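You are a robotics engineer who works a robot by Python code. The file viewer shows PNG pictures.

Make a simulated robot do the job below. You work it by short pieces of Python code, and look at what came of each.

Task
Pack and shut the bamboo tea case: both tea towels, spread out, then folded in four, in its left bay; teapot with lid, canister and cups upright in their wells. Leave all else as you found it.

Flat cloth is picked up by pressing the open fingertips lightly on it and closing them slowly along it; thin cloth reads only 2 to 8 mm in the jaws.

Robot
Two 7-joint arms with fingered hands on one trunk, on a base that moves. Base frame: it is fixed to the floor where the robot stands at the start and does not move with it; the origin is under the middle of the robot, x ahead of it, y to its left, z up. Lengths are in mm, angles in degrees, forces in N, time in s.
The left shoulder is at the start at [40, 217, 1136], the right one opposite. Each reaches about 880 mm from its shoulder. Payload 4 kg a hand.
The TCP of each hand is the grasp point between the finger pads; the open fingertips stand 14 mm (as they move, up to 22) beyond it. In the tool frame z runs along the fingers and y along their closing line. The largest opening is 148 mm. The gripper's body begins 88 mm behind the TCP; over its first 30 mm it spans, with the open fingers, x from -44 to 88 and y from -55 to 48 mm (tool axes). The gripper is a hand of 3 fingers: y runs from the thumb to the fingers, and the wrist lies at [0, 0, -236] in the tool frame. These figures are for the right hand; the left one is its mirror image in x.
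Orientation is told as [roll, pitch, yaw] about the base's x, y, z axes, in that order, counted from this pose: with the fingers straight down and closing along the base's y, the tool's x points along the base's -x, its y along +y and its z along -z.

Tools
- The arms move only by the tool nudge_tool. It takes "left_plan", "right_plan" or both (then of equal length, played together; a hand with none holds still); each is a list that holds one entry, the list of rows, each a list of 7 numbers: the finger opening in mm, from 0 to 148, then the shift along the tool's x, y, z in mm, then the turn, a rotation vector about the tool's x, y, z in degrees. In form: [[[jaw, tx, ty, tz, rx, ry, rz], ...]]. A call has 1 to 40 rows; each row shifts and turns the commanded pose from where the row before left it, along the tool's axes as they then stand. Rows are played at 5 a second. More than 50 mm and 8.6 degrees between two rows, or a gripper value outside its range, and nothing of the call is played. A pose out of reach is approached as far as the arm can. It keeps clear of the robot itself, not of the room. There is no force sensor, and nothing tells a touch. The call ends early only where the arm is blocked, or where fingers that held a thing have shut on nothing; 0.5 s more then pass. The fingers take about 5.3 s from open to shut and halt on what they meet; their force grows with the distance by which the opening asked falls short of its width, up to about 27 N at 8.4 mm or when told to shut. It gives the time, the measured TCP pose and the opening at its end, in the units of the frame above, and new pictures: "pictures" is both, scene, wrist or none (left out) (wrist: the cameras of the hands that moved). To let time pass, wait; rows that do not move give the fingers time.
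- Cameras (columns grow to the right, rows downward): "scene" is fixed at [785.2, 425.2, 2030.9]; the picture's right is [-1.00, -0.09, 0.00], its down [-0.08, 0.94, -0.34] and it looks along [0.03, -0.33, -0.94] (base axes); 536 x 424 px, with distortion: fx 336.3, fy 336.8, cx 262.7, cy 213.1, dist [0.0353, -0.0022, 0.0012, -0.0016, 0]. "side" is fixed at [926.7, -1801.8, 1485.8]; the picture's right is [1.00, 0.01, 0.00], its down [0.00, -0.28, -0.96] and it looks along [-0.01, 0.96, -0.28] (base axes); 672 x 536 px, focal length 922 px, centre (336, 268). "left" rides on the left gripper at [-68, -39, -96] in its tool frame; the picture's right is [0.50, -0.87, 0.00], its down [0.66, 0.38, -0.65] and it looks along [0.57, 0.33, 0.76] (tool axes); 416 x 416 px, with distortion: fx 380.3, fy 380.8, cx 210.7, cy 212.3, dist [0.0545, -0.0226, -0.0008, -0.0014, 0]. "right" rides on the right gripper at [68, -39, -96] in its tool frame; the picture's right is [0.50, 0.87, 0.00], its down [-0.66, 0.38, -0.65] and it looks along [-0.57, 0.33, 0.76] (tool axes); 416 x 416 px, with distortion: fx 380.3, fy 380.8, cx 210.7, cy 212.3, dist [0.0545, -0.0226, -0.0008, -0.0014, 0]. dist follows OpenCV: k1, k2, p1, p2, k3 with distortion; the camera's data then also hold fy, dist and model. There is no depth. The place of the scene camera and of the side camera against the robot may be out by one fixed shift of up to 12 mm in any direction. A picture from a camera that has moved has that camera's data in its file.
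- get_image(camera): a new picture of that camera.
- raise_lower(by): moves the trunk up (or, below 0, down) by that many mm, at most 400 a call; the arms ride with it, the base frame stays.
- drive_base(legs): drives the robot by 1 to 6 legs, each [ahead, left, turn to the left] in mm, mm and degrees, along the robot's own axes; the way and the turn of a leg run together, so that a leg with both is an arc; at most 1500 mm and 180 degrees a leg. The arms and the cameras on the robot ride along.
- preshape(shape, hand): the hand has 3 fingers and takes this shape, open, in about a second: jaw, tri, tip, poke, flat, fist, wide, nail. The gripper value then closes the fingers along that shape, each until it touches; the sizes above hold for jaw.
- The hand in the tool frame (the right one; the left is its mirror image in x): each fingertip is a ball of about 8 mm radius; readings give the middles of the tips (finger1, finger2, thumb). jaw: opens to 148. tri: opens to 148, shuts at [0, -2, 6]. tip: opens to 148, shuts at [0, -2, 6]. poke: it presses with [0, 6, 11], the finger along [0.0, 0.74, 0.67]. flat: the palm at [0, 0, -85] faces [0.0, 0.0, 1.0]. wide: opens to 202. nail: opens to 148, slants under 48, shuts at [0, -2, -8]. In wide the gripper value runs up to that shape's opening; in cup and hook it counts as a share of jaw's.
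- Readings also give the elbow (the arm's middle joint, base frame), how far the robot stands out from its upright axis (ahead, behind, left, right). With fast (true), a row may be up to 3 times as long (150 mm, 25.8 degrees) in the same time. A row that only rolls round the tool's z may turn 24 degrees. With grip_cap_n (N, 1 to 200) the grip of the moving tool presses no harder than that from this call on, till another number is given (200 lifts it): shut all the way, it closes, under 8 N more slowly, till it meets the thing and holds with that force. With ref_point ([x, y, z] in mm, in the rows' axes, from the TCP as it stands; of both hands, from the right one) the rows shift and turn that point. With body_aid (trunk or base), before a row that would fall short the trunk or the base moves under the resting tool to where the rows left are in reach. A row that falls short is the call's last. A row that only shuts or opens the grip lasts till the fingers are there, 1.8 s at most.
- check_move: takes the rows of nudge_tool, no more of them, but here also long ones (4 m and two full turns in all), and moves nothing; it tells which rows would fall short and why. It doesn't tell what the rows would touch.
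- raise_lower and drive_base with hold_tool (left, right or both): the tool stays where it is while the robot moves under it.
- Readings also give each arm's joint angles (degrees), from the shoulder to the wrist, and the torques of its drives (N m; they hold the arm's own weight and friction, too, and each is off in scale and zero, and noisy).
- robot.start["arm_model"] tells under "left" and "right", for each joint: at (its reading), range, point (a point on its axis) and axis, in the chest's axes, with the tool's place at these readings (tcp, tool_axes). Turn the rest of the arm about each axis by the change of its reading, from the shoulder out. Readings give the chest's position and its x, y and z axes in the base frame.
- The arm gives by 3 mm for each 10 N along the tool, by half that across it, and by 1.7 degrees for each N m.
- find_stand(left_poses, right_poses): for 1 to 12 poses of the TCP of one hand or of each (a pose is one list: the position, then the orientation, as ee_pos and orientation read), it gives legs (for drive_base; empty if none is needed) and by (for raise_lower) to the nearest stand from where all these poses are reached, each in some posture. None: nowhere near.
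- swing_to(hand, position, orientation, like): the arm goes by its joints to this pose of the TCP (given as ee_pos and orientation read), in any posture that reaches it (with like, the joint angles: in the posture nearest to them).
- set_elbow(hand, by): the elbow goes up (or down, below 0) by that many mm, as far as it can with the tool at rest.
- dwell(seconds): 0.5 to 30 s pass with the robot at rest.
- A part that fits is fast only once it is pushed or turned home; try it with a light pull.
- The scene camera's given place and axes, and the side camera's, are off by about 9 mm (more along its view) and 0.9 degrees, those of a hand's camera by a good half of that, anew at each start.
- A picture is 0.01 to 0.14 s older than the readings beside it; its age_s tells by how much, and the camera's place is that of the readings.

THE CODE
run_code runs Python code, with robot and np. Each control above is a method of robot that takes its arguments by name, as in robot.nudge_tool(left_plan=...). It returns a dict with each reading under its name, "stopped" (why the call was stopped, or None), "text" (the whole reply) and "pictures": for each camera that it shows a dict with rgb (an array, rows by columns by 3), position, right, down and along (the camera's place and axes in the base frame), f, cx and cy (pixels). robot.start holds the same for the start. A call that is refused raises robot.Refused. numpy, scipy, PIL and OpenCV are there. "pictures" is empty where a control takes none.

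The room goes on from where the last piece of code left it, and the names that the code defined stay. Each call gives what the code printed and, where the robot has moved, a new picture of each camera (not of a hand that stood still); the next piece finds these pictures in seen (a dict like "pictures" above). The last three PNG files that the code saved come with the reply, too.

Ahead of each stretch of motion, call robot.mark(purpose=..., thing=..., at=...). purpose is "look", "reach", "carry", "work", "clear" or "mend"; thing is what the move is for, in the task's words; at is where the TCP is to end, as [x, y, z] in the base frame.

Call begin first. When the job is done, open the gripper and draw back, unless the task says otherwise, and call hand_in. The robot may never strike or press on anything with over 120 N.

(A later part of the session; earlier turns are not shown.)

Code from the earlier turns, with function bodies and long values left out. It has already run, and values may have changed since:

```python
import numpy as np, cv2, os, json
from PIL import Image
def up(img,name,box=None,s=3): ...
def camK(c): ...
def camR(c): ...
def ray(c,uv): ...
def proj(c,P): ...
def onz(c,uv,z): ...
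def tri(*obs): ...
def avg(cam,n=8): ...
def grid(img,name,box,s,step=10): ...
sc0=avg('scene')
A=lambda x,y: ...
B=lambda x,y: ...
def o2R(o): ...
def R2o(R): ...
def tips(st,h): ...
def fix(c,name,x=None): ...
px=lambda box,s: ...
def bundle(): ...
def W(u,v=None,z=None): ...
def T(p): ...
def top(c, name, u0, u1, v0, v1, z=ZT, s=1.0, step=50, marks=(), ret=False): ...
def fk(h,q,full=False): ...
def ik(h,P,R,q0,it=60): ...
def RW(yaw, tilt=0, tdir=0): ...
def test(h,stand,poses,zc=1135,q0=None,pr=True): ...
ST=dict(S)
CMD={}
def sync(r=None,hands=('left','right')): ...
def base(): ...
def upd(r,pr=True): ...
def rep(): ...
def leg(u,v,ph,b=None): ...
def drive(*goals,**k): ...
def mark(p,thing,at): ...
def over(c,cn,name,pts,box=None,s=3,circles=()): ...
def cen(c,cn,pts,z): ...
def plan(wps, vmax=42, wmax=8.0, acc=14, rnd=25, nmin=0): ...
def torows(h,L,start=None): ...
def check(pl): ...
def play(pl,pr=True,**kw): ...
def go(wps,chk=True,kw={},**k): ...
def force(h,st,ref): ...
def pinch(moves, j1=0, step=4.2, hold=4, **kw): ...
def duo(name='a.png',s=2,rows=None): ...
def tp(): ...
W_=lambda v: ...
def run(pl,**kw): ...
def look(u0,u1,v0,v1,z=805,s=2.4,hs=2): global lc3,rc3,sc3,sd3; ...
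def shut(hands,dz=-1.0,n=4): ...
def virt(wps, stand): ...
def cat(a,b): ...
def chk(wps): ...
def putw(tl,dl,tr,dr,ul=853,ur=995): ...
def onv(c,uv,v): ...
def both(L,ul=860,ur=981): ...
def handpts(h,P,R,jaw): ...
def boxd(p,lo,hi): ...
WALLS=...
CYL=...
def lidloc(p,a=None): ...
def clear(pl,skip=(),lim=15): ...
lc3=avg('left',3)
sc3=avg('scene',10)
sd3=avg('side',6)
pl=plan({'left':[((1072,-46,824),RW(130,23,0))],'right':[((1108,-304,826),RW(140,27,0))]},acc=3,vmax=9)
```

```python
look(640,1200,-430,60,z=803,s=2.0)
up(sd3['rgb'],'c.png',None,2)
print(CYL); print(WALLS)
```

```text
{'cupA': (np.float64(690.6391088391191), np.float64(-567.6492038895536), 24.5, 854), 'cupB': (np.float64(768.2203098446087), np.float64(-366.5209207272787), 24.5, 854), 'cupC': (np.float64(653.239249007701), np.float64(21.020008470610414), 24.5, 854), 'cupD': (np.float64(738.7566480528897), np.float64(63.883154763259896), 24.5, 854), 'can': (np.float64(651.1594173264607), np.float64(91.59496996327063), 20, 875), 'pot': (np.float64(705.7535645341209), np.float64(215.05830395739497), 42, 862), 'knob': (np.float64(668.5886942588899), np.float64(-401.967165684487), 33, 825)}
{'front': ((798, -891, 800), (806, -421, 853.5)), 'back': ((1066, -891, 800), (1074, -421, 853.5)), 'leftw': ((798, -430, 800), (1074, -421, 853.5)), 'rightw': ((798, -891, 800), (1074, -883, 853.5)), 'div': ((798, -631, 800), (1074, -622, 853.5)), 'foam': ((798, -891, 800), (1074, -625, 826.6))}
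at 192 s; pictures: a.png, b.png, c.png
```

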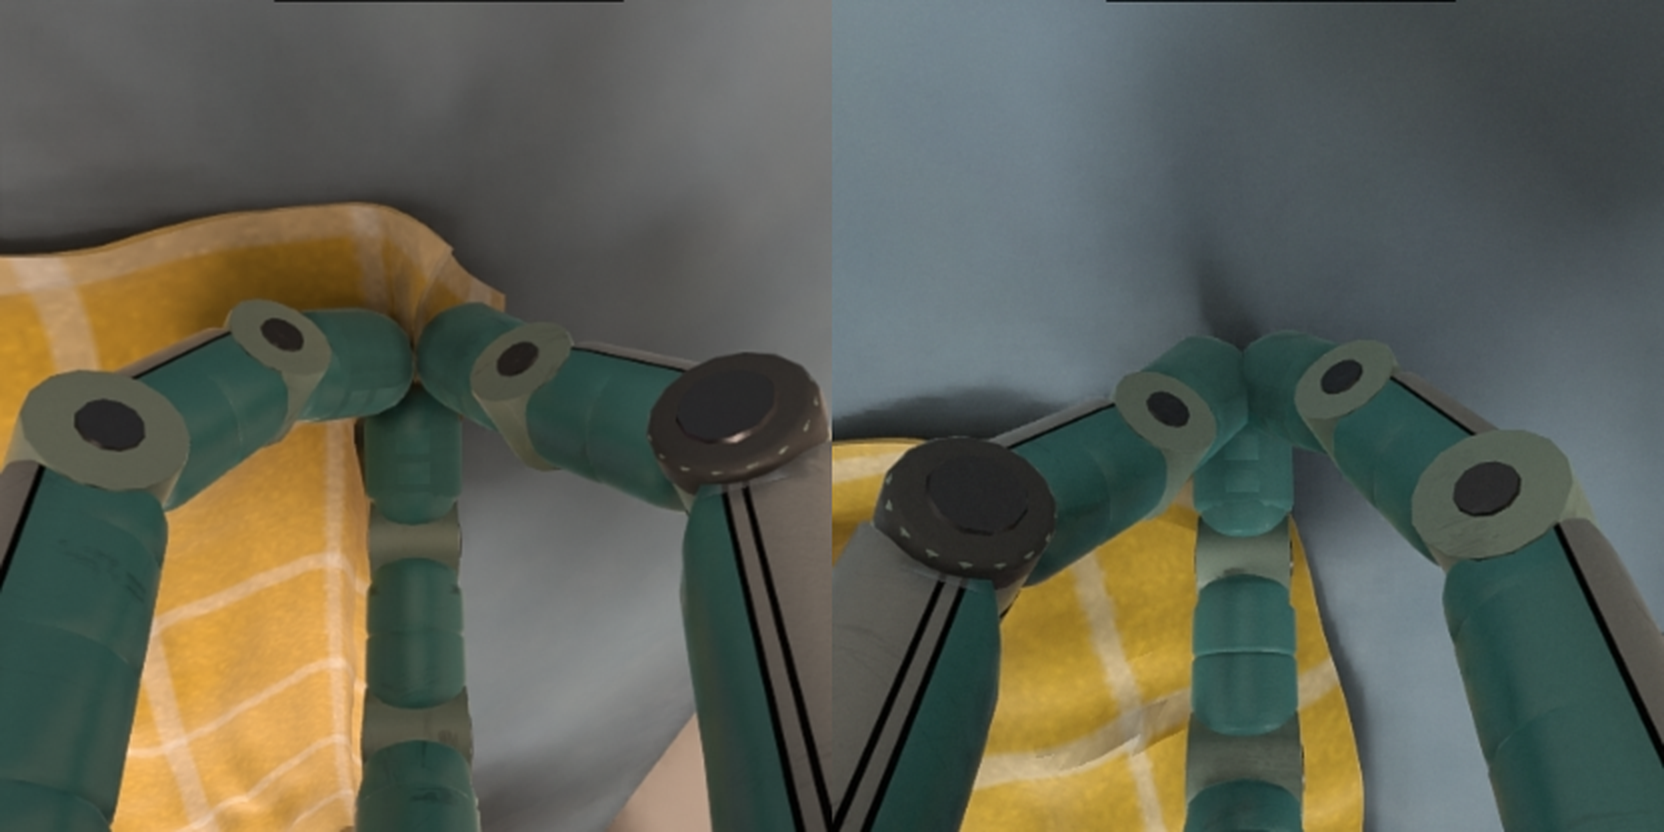

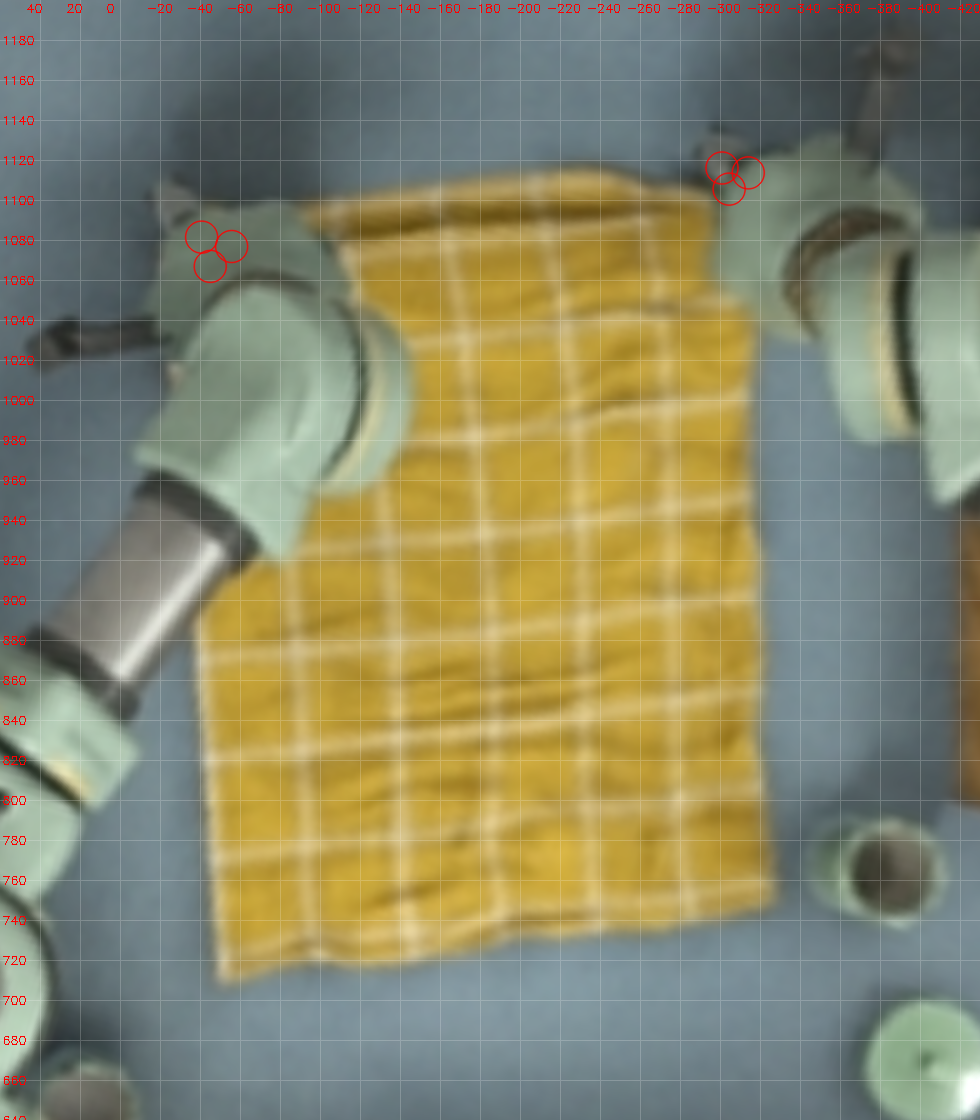

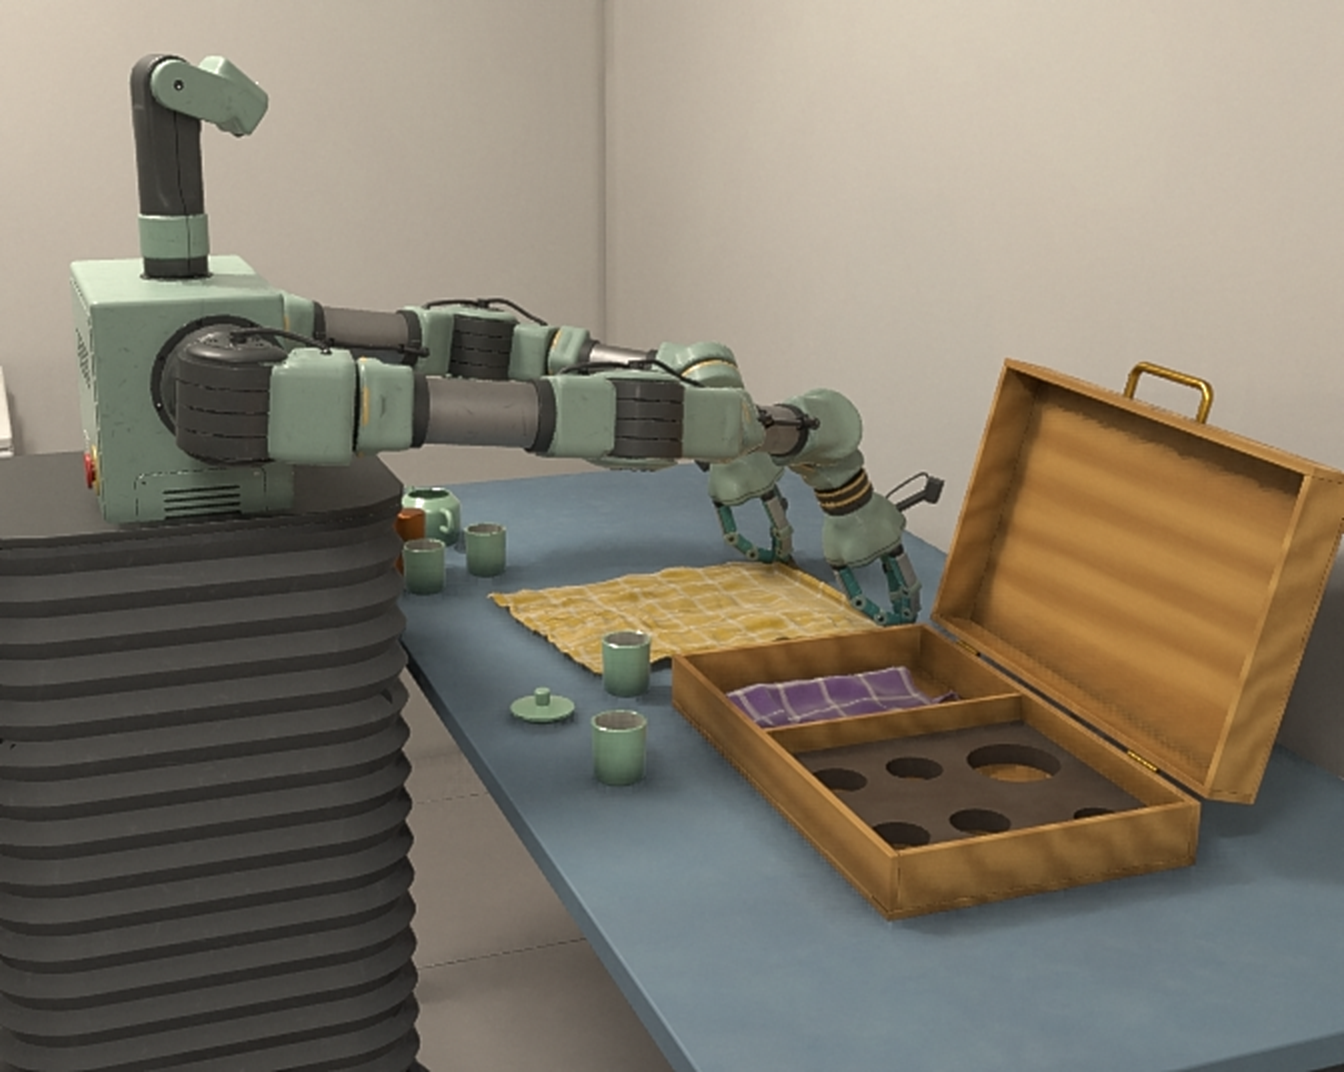

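```python
sd3=avg('side',8); sc3=avg('scene',8)
up(sd3['rgb'],'a.png',(235,255,480,345),6)
p=proj(fix(sc3,'scene'),W(np.array([[700,-40,803],[1130,-330,803],[700,-330,803],[1130,-40,803]])))
print(p)
x0,y0=p.min(0)-15; x1,y1=p.max(0)+15
up(sc3['rgb'],'b.png',(int(x0),int(y0),int(x1),int(y1)),7)
import os; print(sorted(os.listdir('.')))
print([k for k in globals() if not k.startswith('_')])
```

```text
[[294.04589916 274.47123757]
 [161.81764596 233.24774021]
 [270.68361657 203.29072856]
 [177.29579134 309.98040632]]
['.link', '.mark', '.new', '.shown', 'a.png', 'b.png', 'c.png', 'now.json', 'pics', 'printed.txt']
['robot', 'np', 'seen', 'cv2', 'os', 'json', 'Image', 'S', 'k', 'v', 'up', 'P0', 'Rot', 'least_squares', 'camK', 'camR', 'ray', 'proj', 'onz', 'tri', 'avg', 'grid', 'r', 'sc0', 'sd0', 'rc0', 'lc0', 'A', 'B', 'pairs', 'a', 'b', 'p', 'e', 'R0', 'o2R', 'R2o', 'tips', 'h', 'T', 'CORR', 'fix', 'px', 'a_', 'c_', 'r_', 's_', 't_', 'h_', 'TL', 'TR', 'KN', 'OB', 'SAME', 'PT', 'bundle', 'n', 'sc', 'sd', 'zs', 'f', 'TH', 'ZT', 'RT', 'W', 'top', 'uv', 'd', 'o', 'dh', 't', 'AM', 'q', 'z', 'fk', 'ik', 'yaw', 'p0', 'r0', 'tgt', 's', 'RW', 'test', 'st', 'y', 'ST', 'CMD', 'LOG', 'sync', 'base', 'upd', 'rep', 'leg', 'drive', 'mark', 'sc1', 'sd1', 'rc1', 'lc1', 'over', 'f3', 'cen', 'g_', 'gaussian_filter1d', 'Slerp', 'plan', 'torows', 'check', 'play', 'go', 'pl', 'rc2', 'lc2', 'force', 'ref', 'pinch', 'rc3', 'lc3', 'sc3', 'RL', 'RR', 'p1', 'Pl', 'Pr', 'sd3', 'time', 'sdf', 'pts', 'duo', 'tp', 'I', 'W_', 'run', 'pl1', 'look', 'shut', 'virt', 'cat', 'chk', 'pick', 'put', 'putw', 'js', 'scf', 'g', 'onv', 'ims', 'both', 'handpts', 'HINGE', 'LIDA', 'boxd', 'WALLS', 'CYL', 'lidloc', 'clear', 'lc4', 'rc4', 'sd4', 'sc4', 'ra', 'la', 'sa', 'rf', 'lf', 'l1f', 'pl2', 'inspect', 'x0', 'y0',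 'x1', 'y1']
at 195 s; pictures: a.png, b.png
```

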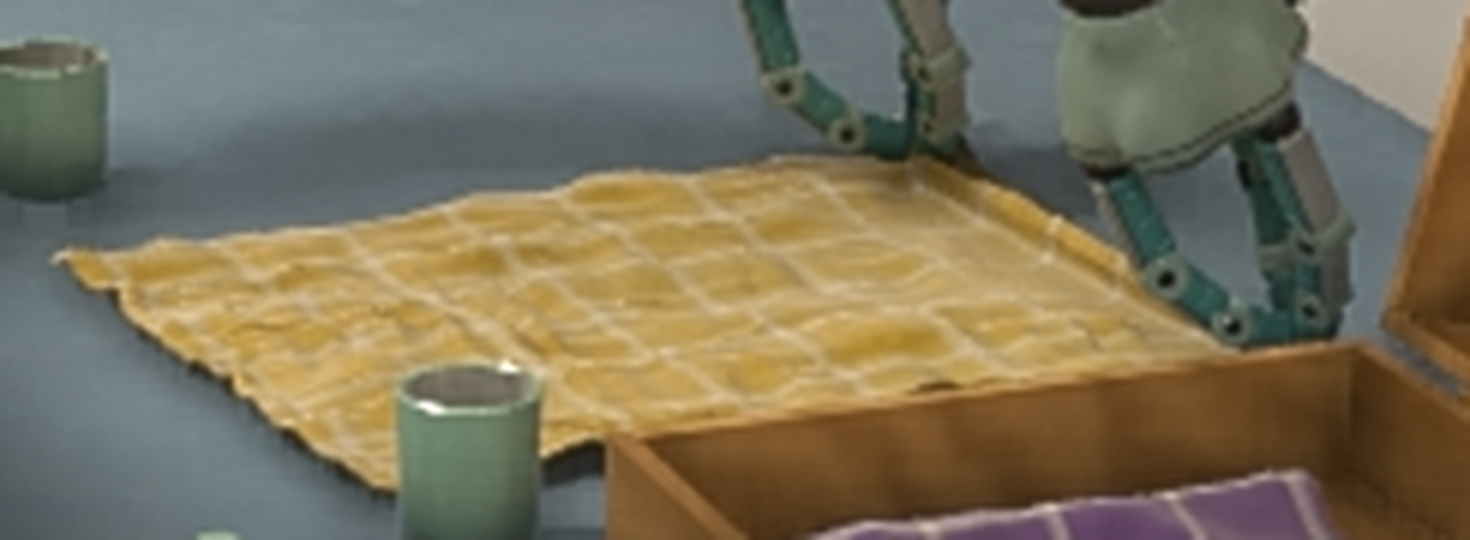

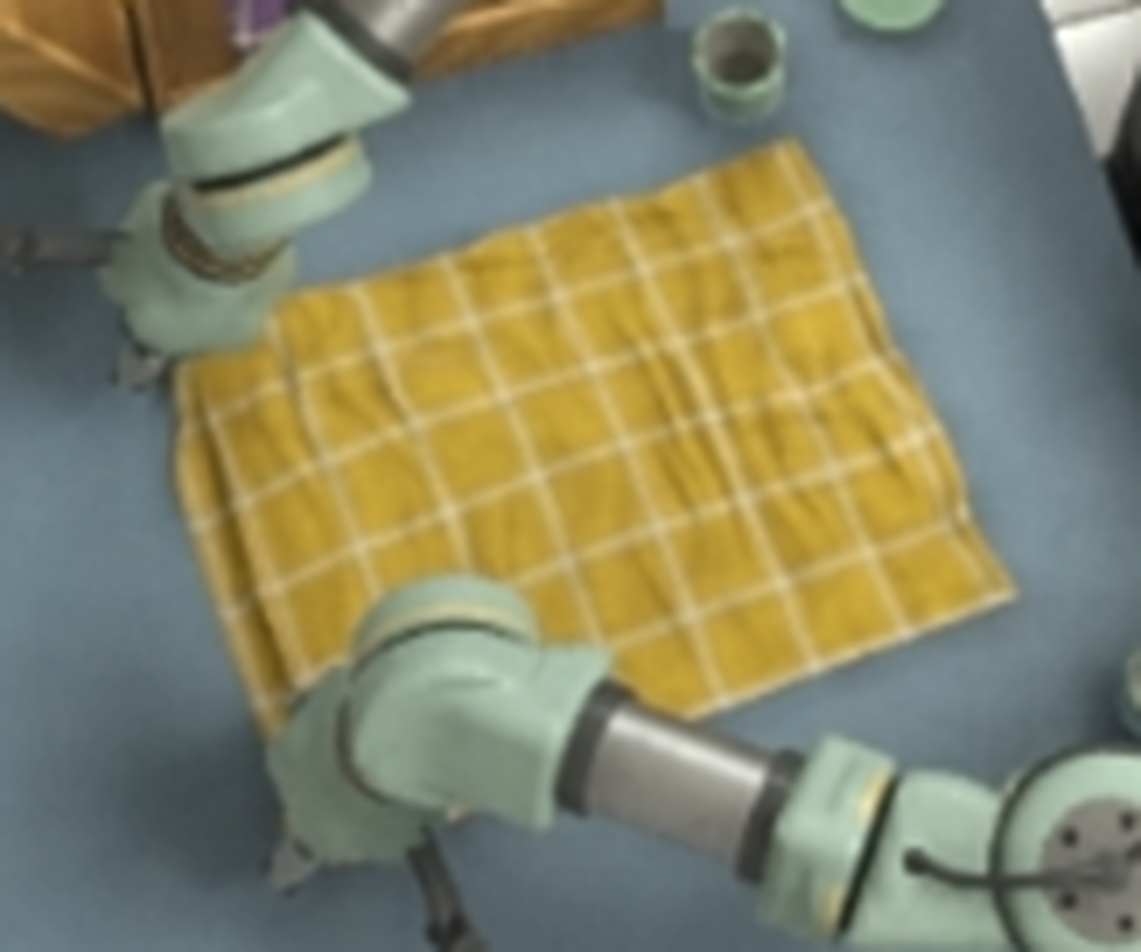

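```python
lc3=avg('left',3); rc3=avg('right',3)
mk=[(p[0],p[1],8) for h in('left','right') for p in T(tips(ST,h))]
print(np.round([T(tips(ST,h)) for h in('left','right')],1))
a=top(fix(lc3,'left'),None,980,1160,-160,20,z=808,s=4.5,step=20,marks=mk)
b=top(fix(rc3,'right'),None,980,1160,-370,-190,z=806,s=4.5,step=20,marks=mk)
Image.fromarray(np.hstack([a,b])).save('a.png')
```

```text
[[[1067.1  -44.9  816.7]
  [1077.   -55.6  819.4]
  [1081.7  -40.5  821.3]]

 [[1113.8 -313.9  819.8]
  [1105.7 -304.3  814.4]
  [1116.3 -300.8  820.6]]]
at 197 s; pictures: a.png
```

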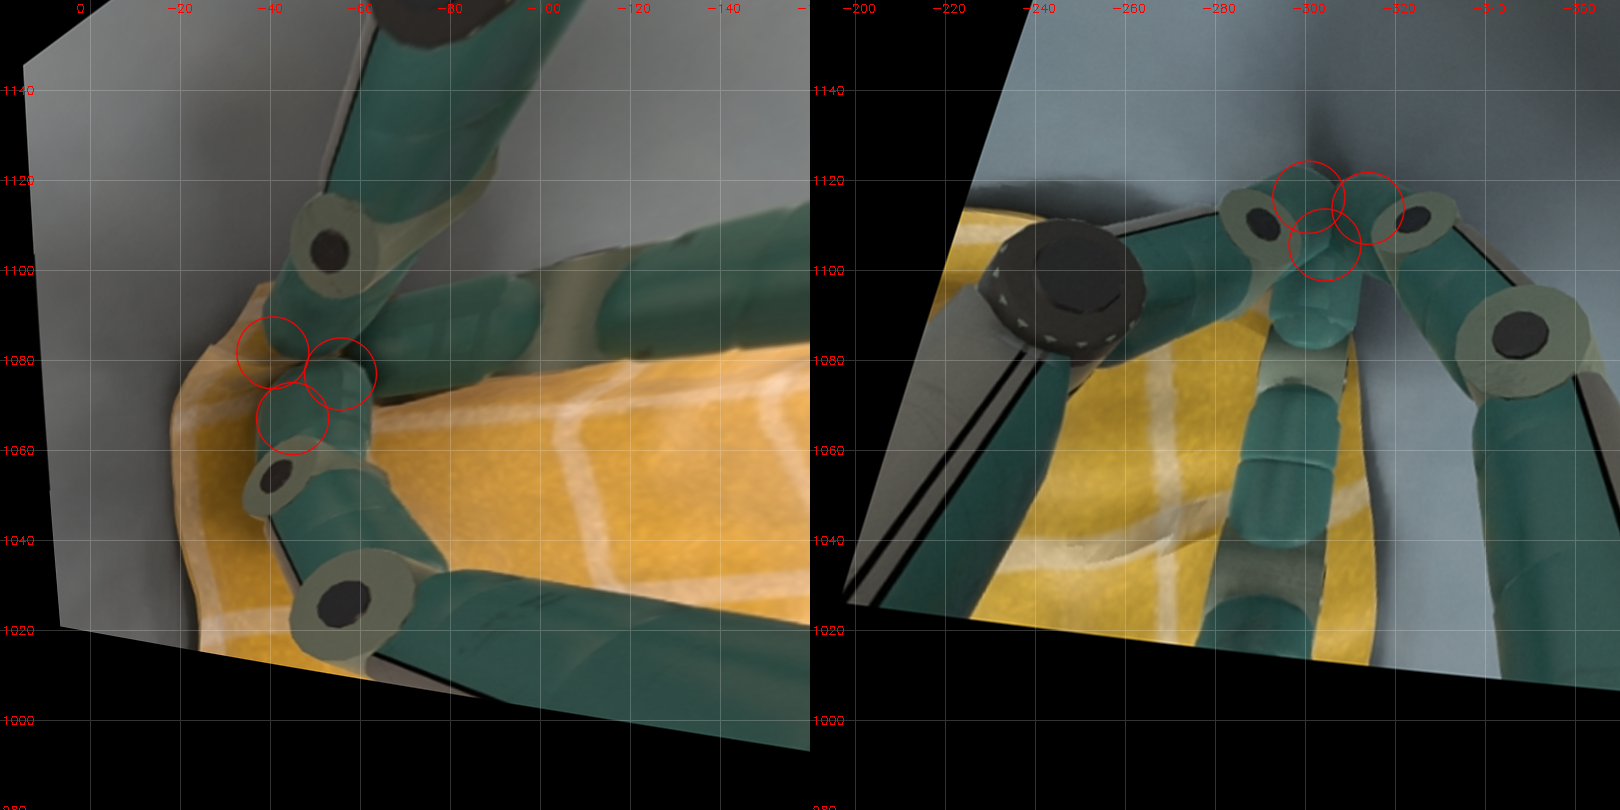

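```python
top(fix(sc0,'scene'),'a.png',580,1320,-450,760,z=803,s=1.3,step=50)
print(os.listdir('pics')[:10], len(os.listdir('pics')))
```

```text
['147_right.json', '001_scene.png', '178_left.png', '312_left.png', '595_side.png', '021_right.json', '558_scene.png', '438_right.json', '090_scene.png', '257_scene.png'] 1330
at 197 s; pictures: a.png
```

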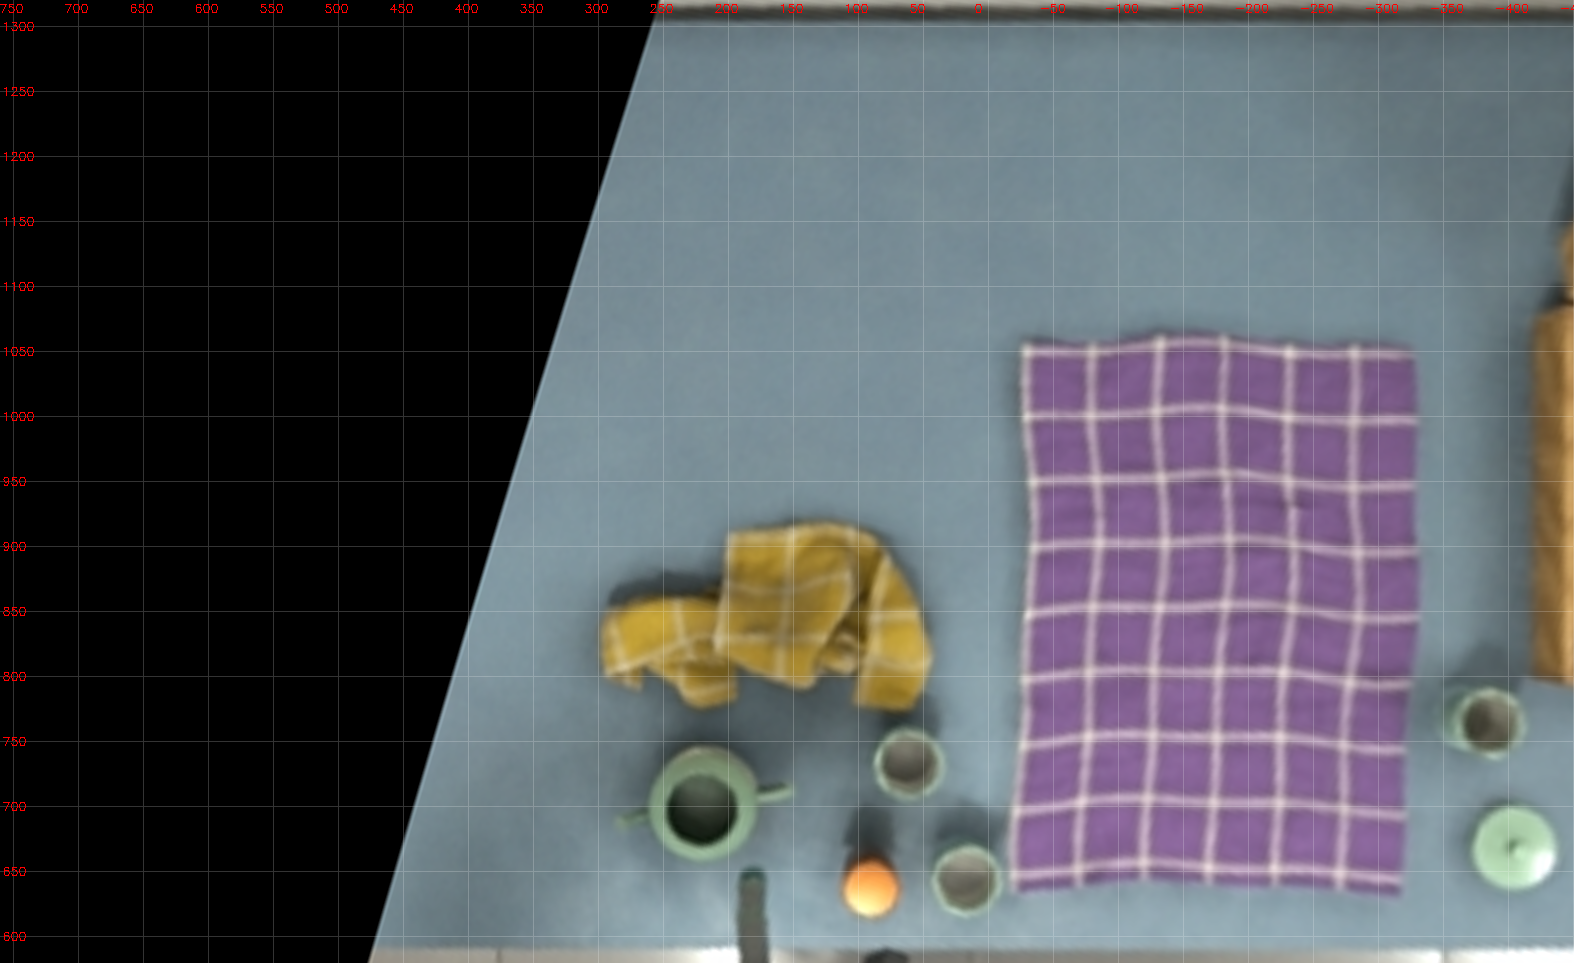

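```python
def two(p1,p2,az,tilt,zc):
    # two fingertips at p1,p2 (tip centres at height zc); thumb on the side nearest azimuth az, raised by tilt
    p1=np.array(p1,float);p2=np.array(p2,float); d=p2-p1; r=np.linalg.norm(d)/3**.5
    n=np.degrees(np.arctan2(d[0],-d[1]))
    n=az+((n-az+90)%180-90)
    R=RW(n+90,tilt,n); P=np.r_[(p1+p2)/2,zc]-R@np.array([0,r/2,6])
    return (P,R,float(min(148,2*r-16)))
L0=((1093,-42),(1104,-128)); R0_=((1110,-208),(1102,-297))
L1=((1121,-28),(1130,-123)); R1=((1138,-214),(1138,-314))
for tl in (30,34,38):
    w={'left':[(CMD['left'][0]+[2,2,10],CMD['left'][1],28),two(*L0,0,tl,832),two(*L0,0,tl,807),two(*L1,0,tl,807)],
       'right':[(CMD['right'][0]+[2,8,12],RW(132,28,0),28),two(*R0_,0,tl,832),two(*R0_,0,tl,807),two(*R1,0,tl,807)]}
    print(tl,[ (np.round(x[0]),round(x[2])) for x in w['left'][1:]+w['right'][1:]]); print(chk(w)); print(clear(plan(w)))
```

```text
30 [(array([1117.,  -83.,  850.]), 84), (array([1117.,  -83.,  825.]), 84), (array([1146.,  -74.,  826.]), 94), (array([1125., -254.,  850.]), 87), (array([1125., -254.,  825.]), 87), (array([1160., -264.,  827.]), 99)]
left hand would fall short: row 15 (row 15: the arm is stretched; short by 16.0 mm and 1.0 degrees; no clear posture reaches the last pose from here; it does with the base 100.0 mm ahead and 0.0 to the left; it does with the tool turned by [14.0, -27.0, 0.0] degrees about the base axes; with body_aid the robot looks for a place from which the rows are in reach)
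right hand would fall short: row 14, 15 (row 14: the arm is stretched; short by 20.0 mm and 2.0 degrees; no clear posture reaches the last pose from here; it does with the base 100.0 mm ahead and 0.0 to the left; with body_aid the robot looks for a place from which the rows are in reach)
{('left', 'table'): (-1.5, 16), ('right', 'table'): (-1.5, 16)}
34 [(array([1116.,  -83.,  851.]), 84), (array([1116.,  -83.,  826.]), 84), (array([1145.,  -74.,  827.]), 94), (array([1124., -254.,  851.]), 87), (array([1124., -254.,  826.]), 87), (array([1159., -264.,  828.]), 99)]
right hand would fall short: row 15 (row 15: the arm is stretched; short by 22.0 mm and 3.0 degrees; no clear posture reaches the last pose from here; it does with the base 100.0 mm ahead and 0.0 to the left; with body_aid the robot looks for a place from which the rows are in reach)
{('left', 'table'): (-1.5, 15), ('right', 'table'): (-1.5, 15)}
38 [(array([1114.,  -83.,  852.]), 84), (array([1114.,  -83.,  827.]), 84), (array([1143.,  -74.,  829.]), 94), (array([1123., -254.,  853.]), 87), (array([1123., -254.,  828.]), 87), (array([1157., -264.,  830.]), 99)]
right hand would fall short: row 15 (row 15: the arm is stretched; short by 6.0 mm and 1.0 degrees; the last pose is in reach with the trunk moved by -50.0 mm; with body_aid the robot looks for a place from which the rows are in reach)
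{('left', 'table'): (-1.5, 16), ('right', 'table'): (-1.5, 16)}
at 199 s; pictures: scene, side
```

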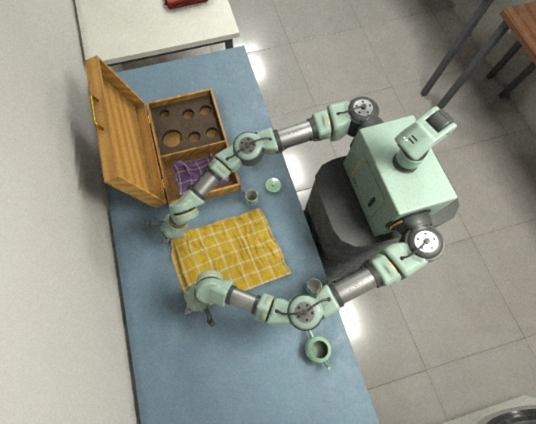

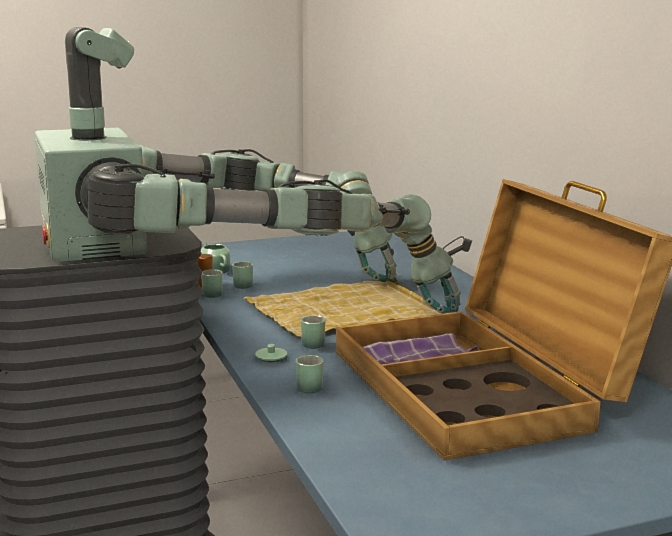

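```python
tl=42
w={'left':[(CMD['left'][0]+[1,1,5],CMD['left'][1],26),(CMD['left'][0]+[8,-2,24],RW(122,27,0),50),two(*L0,0,tl,826)],
   'right':[(CMD['right'][0]+[2,8,10],RW(132,28,0),26),(CMD['right'][0]+[6,22,24],RW(115,33,0),50),two(*R0_,0,tl,826)]}
w2={'left':w['left']+[two(*L0,0,tl,807),two(*L1,0,tl,807)],'right':w['right']+[two(*R0_,0,tl,807),two(*R1,0,tl,807)]}
print(chk(w2)); pl=plan(w,rnd=10); print(clear(pl),len(pl['left']))
if chk(w2).startswith('every'):
    mark('reach','yellow tea towel, far hem',w['right'][-1][0])
    run(pl)
    print(np.round([T(tips(ST,h)) for h in('left','right')],1))
    look(980,1180,-360,20,z=806,s=2.4)
```

```text
every row is in reach
{('left', 'table'): (5.5, 0), ('right', 'table'): (7.2, 0)} 15
t 204.9 stopped None base [ 3.484e+02 -1.899e+02  2.000e-01] chest z 1135.2
left [1112.3  -83.5  847.6] [-42.    0.1  97.5] w 83.3 err [-0.6 -0.3  0.4] q [82.8, 12.5, -98.4, 59.4, -150.2, 67.6, 52.6]
right [1120.1 -253.6  847.9] [-41.9  -0.1  85. ] w 87.1 err [-1.   0.3  0.2] q [83.7, 5.9, -101.2, 51.9, -145.0, 64.1, 51.5]
[[[1091.9  -42.7  826.9]
  [1103.8 -127.9  826.7]
  [1153.   -78.   876.9]]

 [[1101.9 -296.7  825.7]
  [1108.6 -207.   826.7]
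  [1161.3 -257.4  877.2]]]
at 205 s; pictures: scene, right, left, side, a.png, b.png, c.png
```

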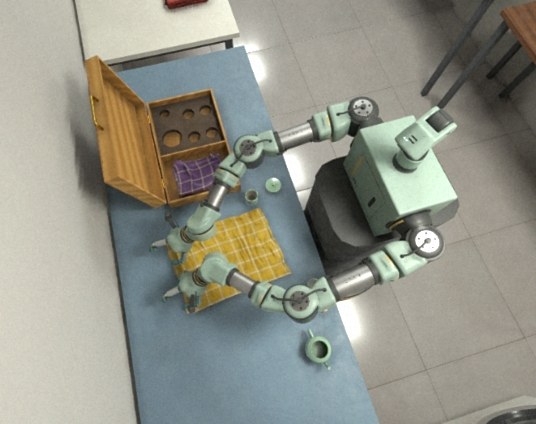

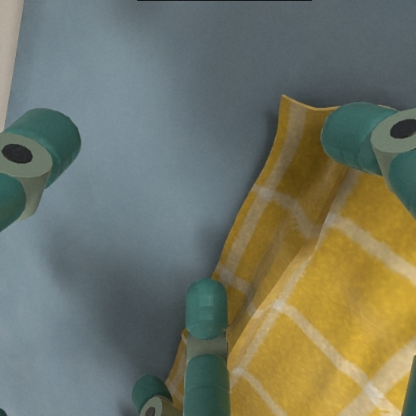

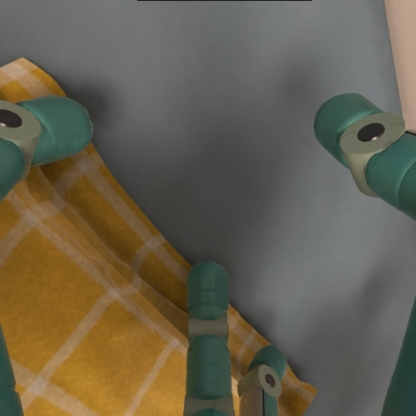

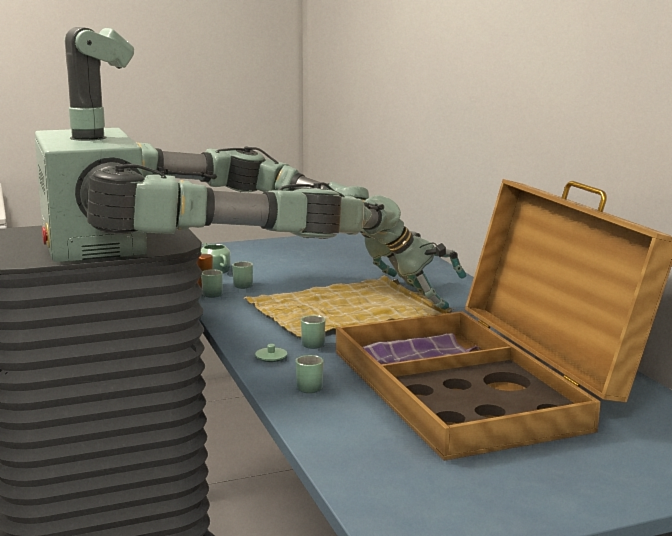

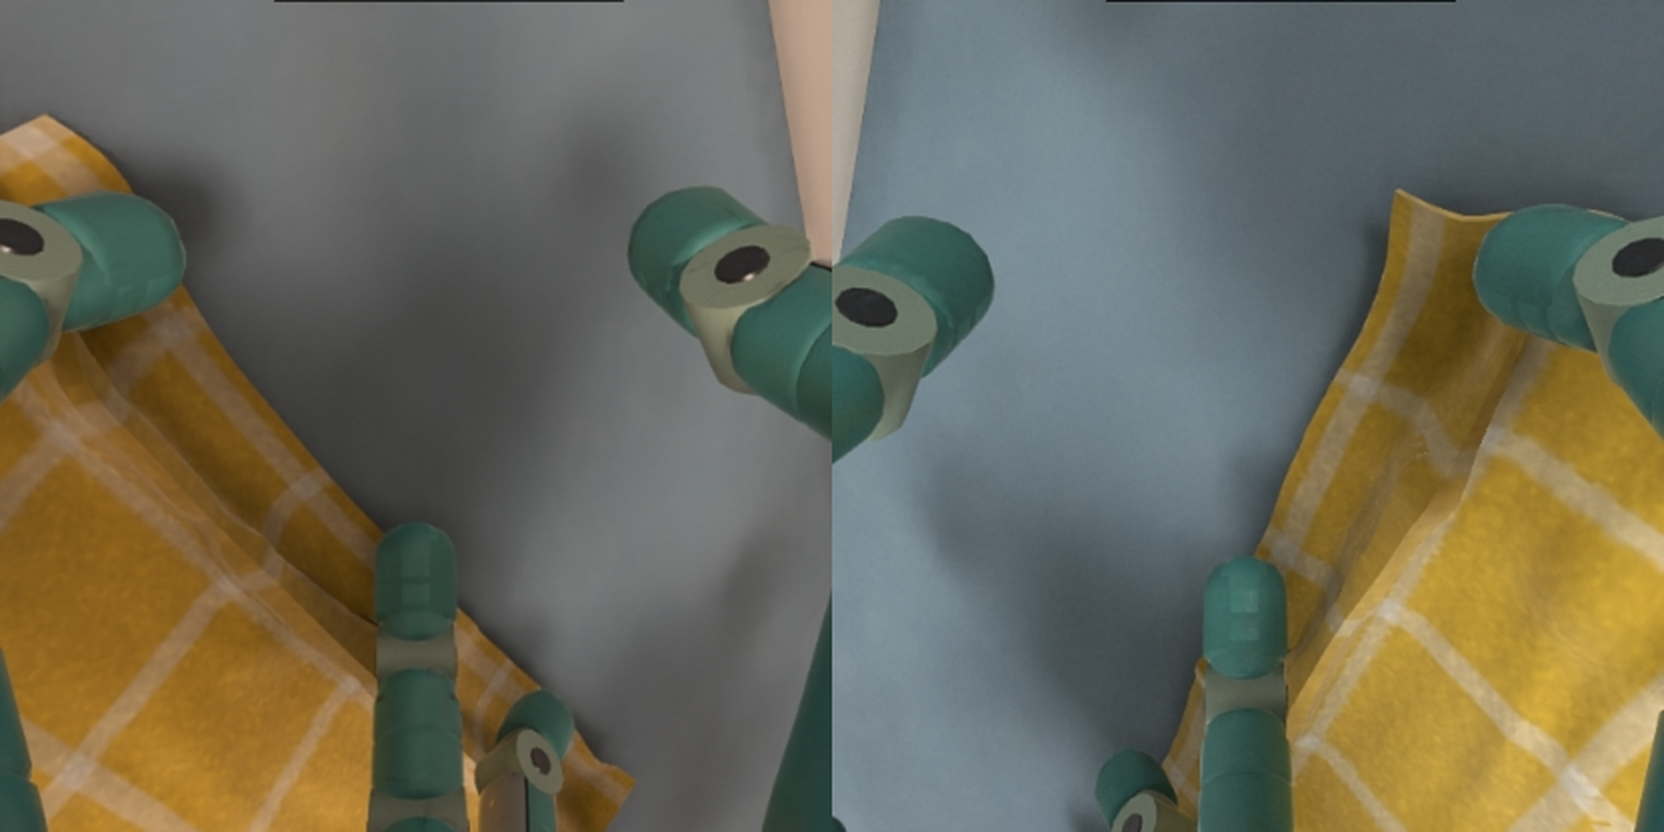

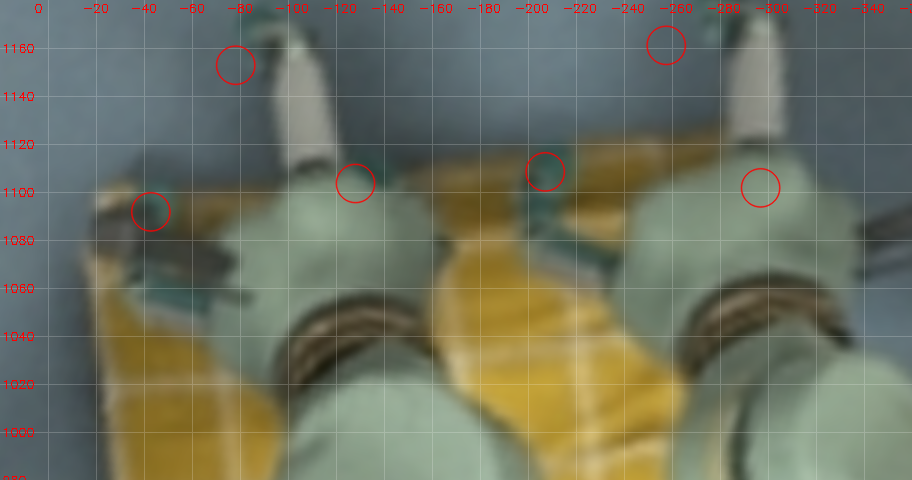

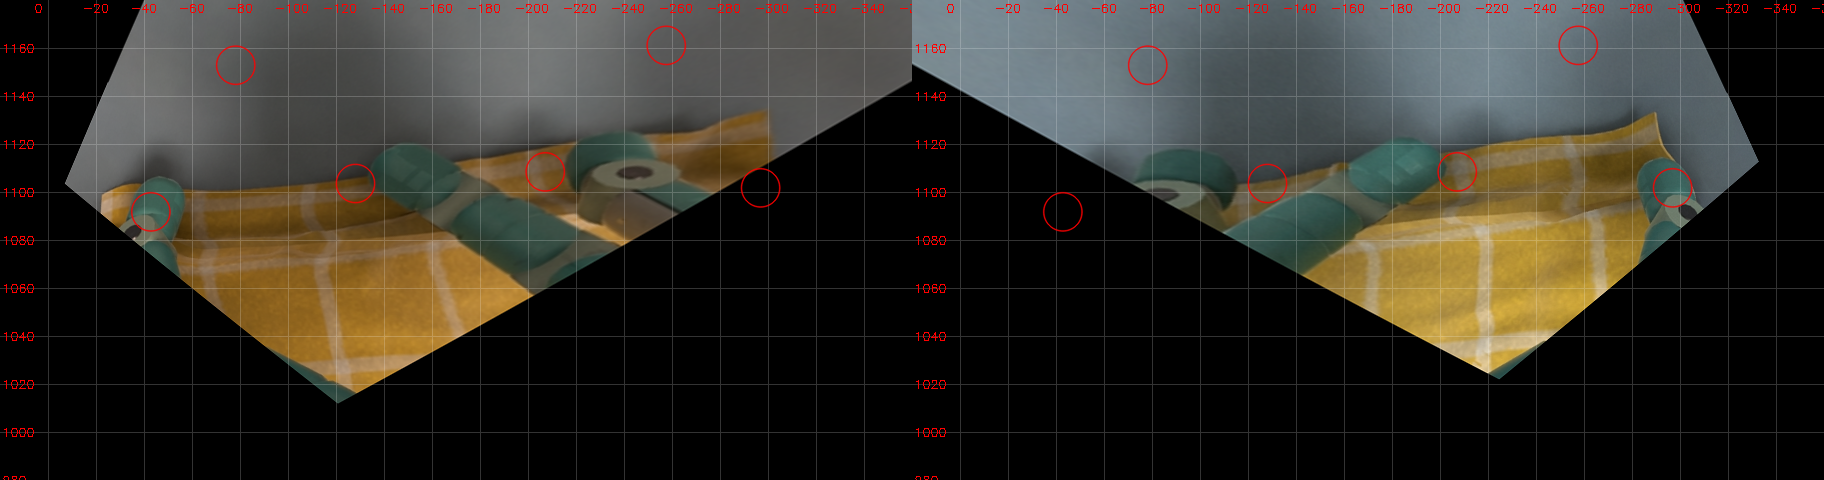

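```python
L0=((1094,-36),(1100,-123)); R0_=((1113,-200),(1123,-287))
L1=((1120,-24),(1126,-119)); R1=((1138,-203),(1146,-298))
w={'left':[two(*L0,0,tl,820),two(*L0,0,tl,807.5)],'right':[two(*R0_,0,tl+1,820),two(*R0_,0,tl+1,807.5)]}
w2={'left':w['left']+[two(*L1,0,tl,807.5)],'right':w['right']+[two(*R1,0,tl+1,807.5)]}
print(chk(w2))
if chk(w2).startswith('every'):
    ref=dict(ST)
    mark('work','yellow tea towel, spread out',w2['right'][-1][0])
    run(plan(w,vmax=10,acc=5,rnd=4))
    print([force(h,ST,ref) for h in('left','right')]); print(np.round([T(tips(ST,h))[:2] for h in('left','right')],1))
    la=avg('left',1); ra=avg('right',1)
    duo('a.png',2,[(la,ra)])
```

```text
every row is in reach
t 206.5 stopped None base [ 3.484e+02 -1.899e+02  2.000e-01] chest z 1135.3
left [1110.9  -79.2  830.1] [-41.9   0.   93.7] w 83.3 err [-0.7 -0.8  1.3] q [80.7, 14.0, -97.7, 59.5, -149.4, 63.2, 50.2]
right [1131.2 -241.8  831.4] [-43.1   0.   96.6] w 84.0 err [-1.1  0.1  2.3] q [80.5, 6.6, -98.1, 47.9, -139.3, 52.3, 39.8]
[array([0.2, 0.1, 2.2]), array([ 0.6, -0.8,  3.2])]
[[[1094.9  -37.8  808.9]
  [1100.7 -123.3  809.1]]

 [[1122.4 -286.8  810.3]
  [1112.5 -200.9  810.6]]]
at 206 s; pictures: scene, right, left, side, a.png
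```

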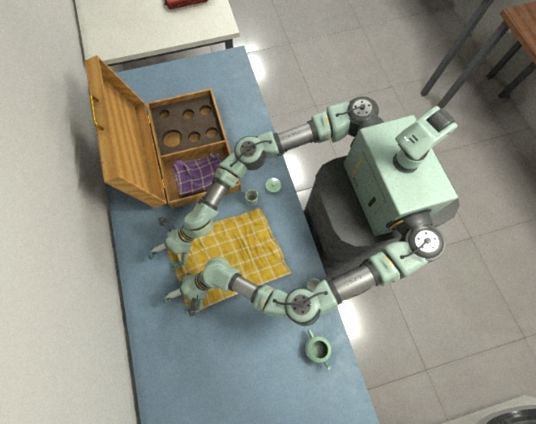

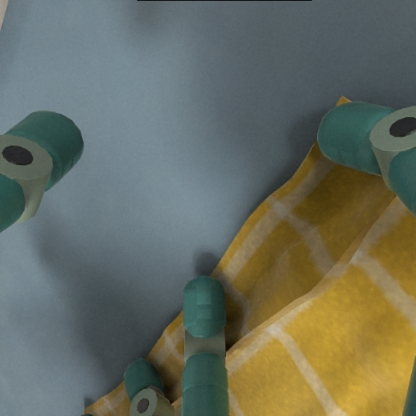

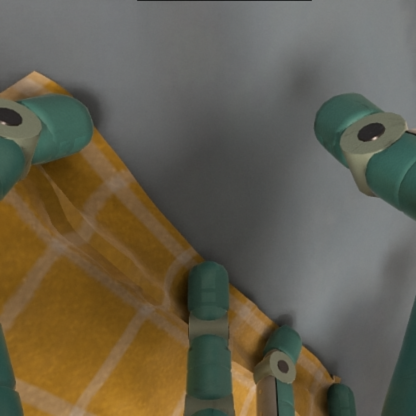

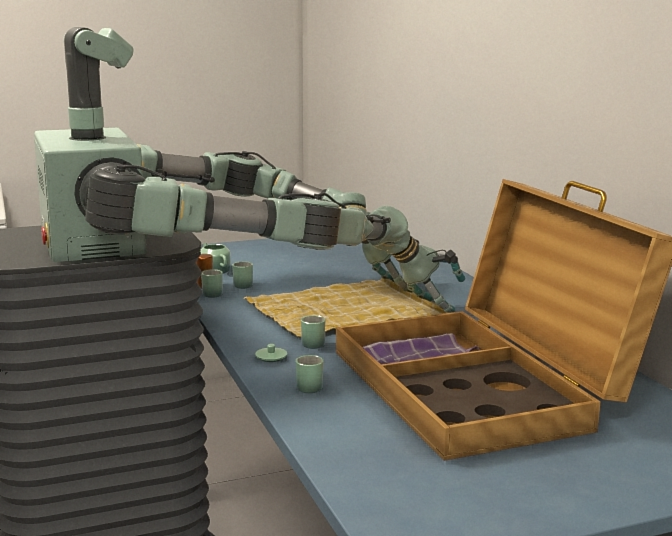

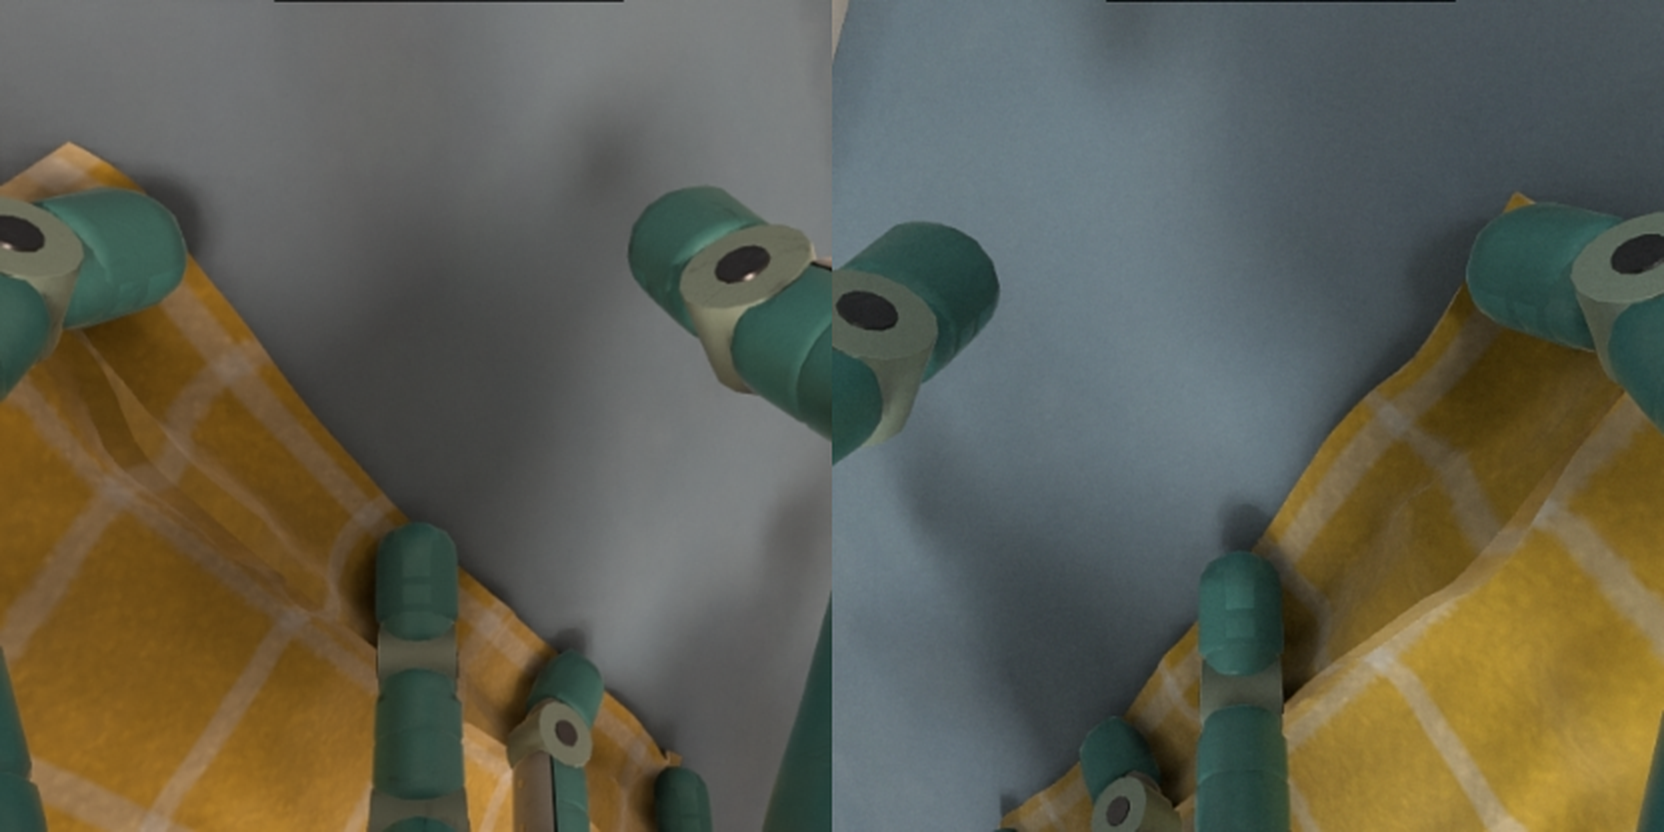

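```python
run(plan({'left':[two(*L1,0,tl,807)],'right':[two(*R1,0,tl+1,807.5)]},vmax=9,acc=5,rnd=0))
print([force(h,ST,ref) for h in('left','right')]); print(np.round([T(tips(ST,h))[:2] for h in('left','right')],1))
look(680,1180,-360,20,z=803,s=2.0)
```

```text
t 208.1 stopped None base [ 3.484e+02 -1.899e+02  2.000e-01] chest z 1135.3
left [1137.5  -71.7  833. ] [-41.7   0.1  93.9] w 95.9 err [-1.8 -1.2  3.2] q [80.0, 10.0, -95.3, 46.9, -143.2, 58.2, 41.9]
right [1157.3 -248.1  834.7] [-43.3  -0.2  95. ] w 95.5 err [-0.7  1.   4. ] q [79.3, 0.0, -94.6, 30.4, -131.1, 47.9, 28.2]
[array([-1.8, -1. ,  4.7]), array([0.3, 1. , 5.2])]
[[[1116.9  -25.3  810.5]
  [1123.2 -122.   810.2]]

 [[1145.5 -298.4  810.5]
  [1135.6 -199.3  810.7]]]
at 208 s; pictures: scene, right, left, side, a.png, b.png, c.png
```

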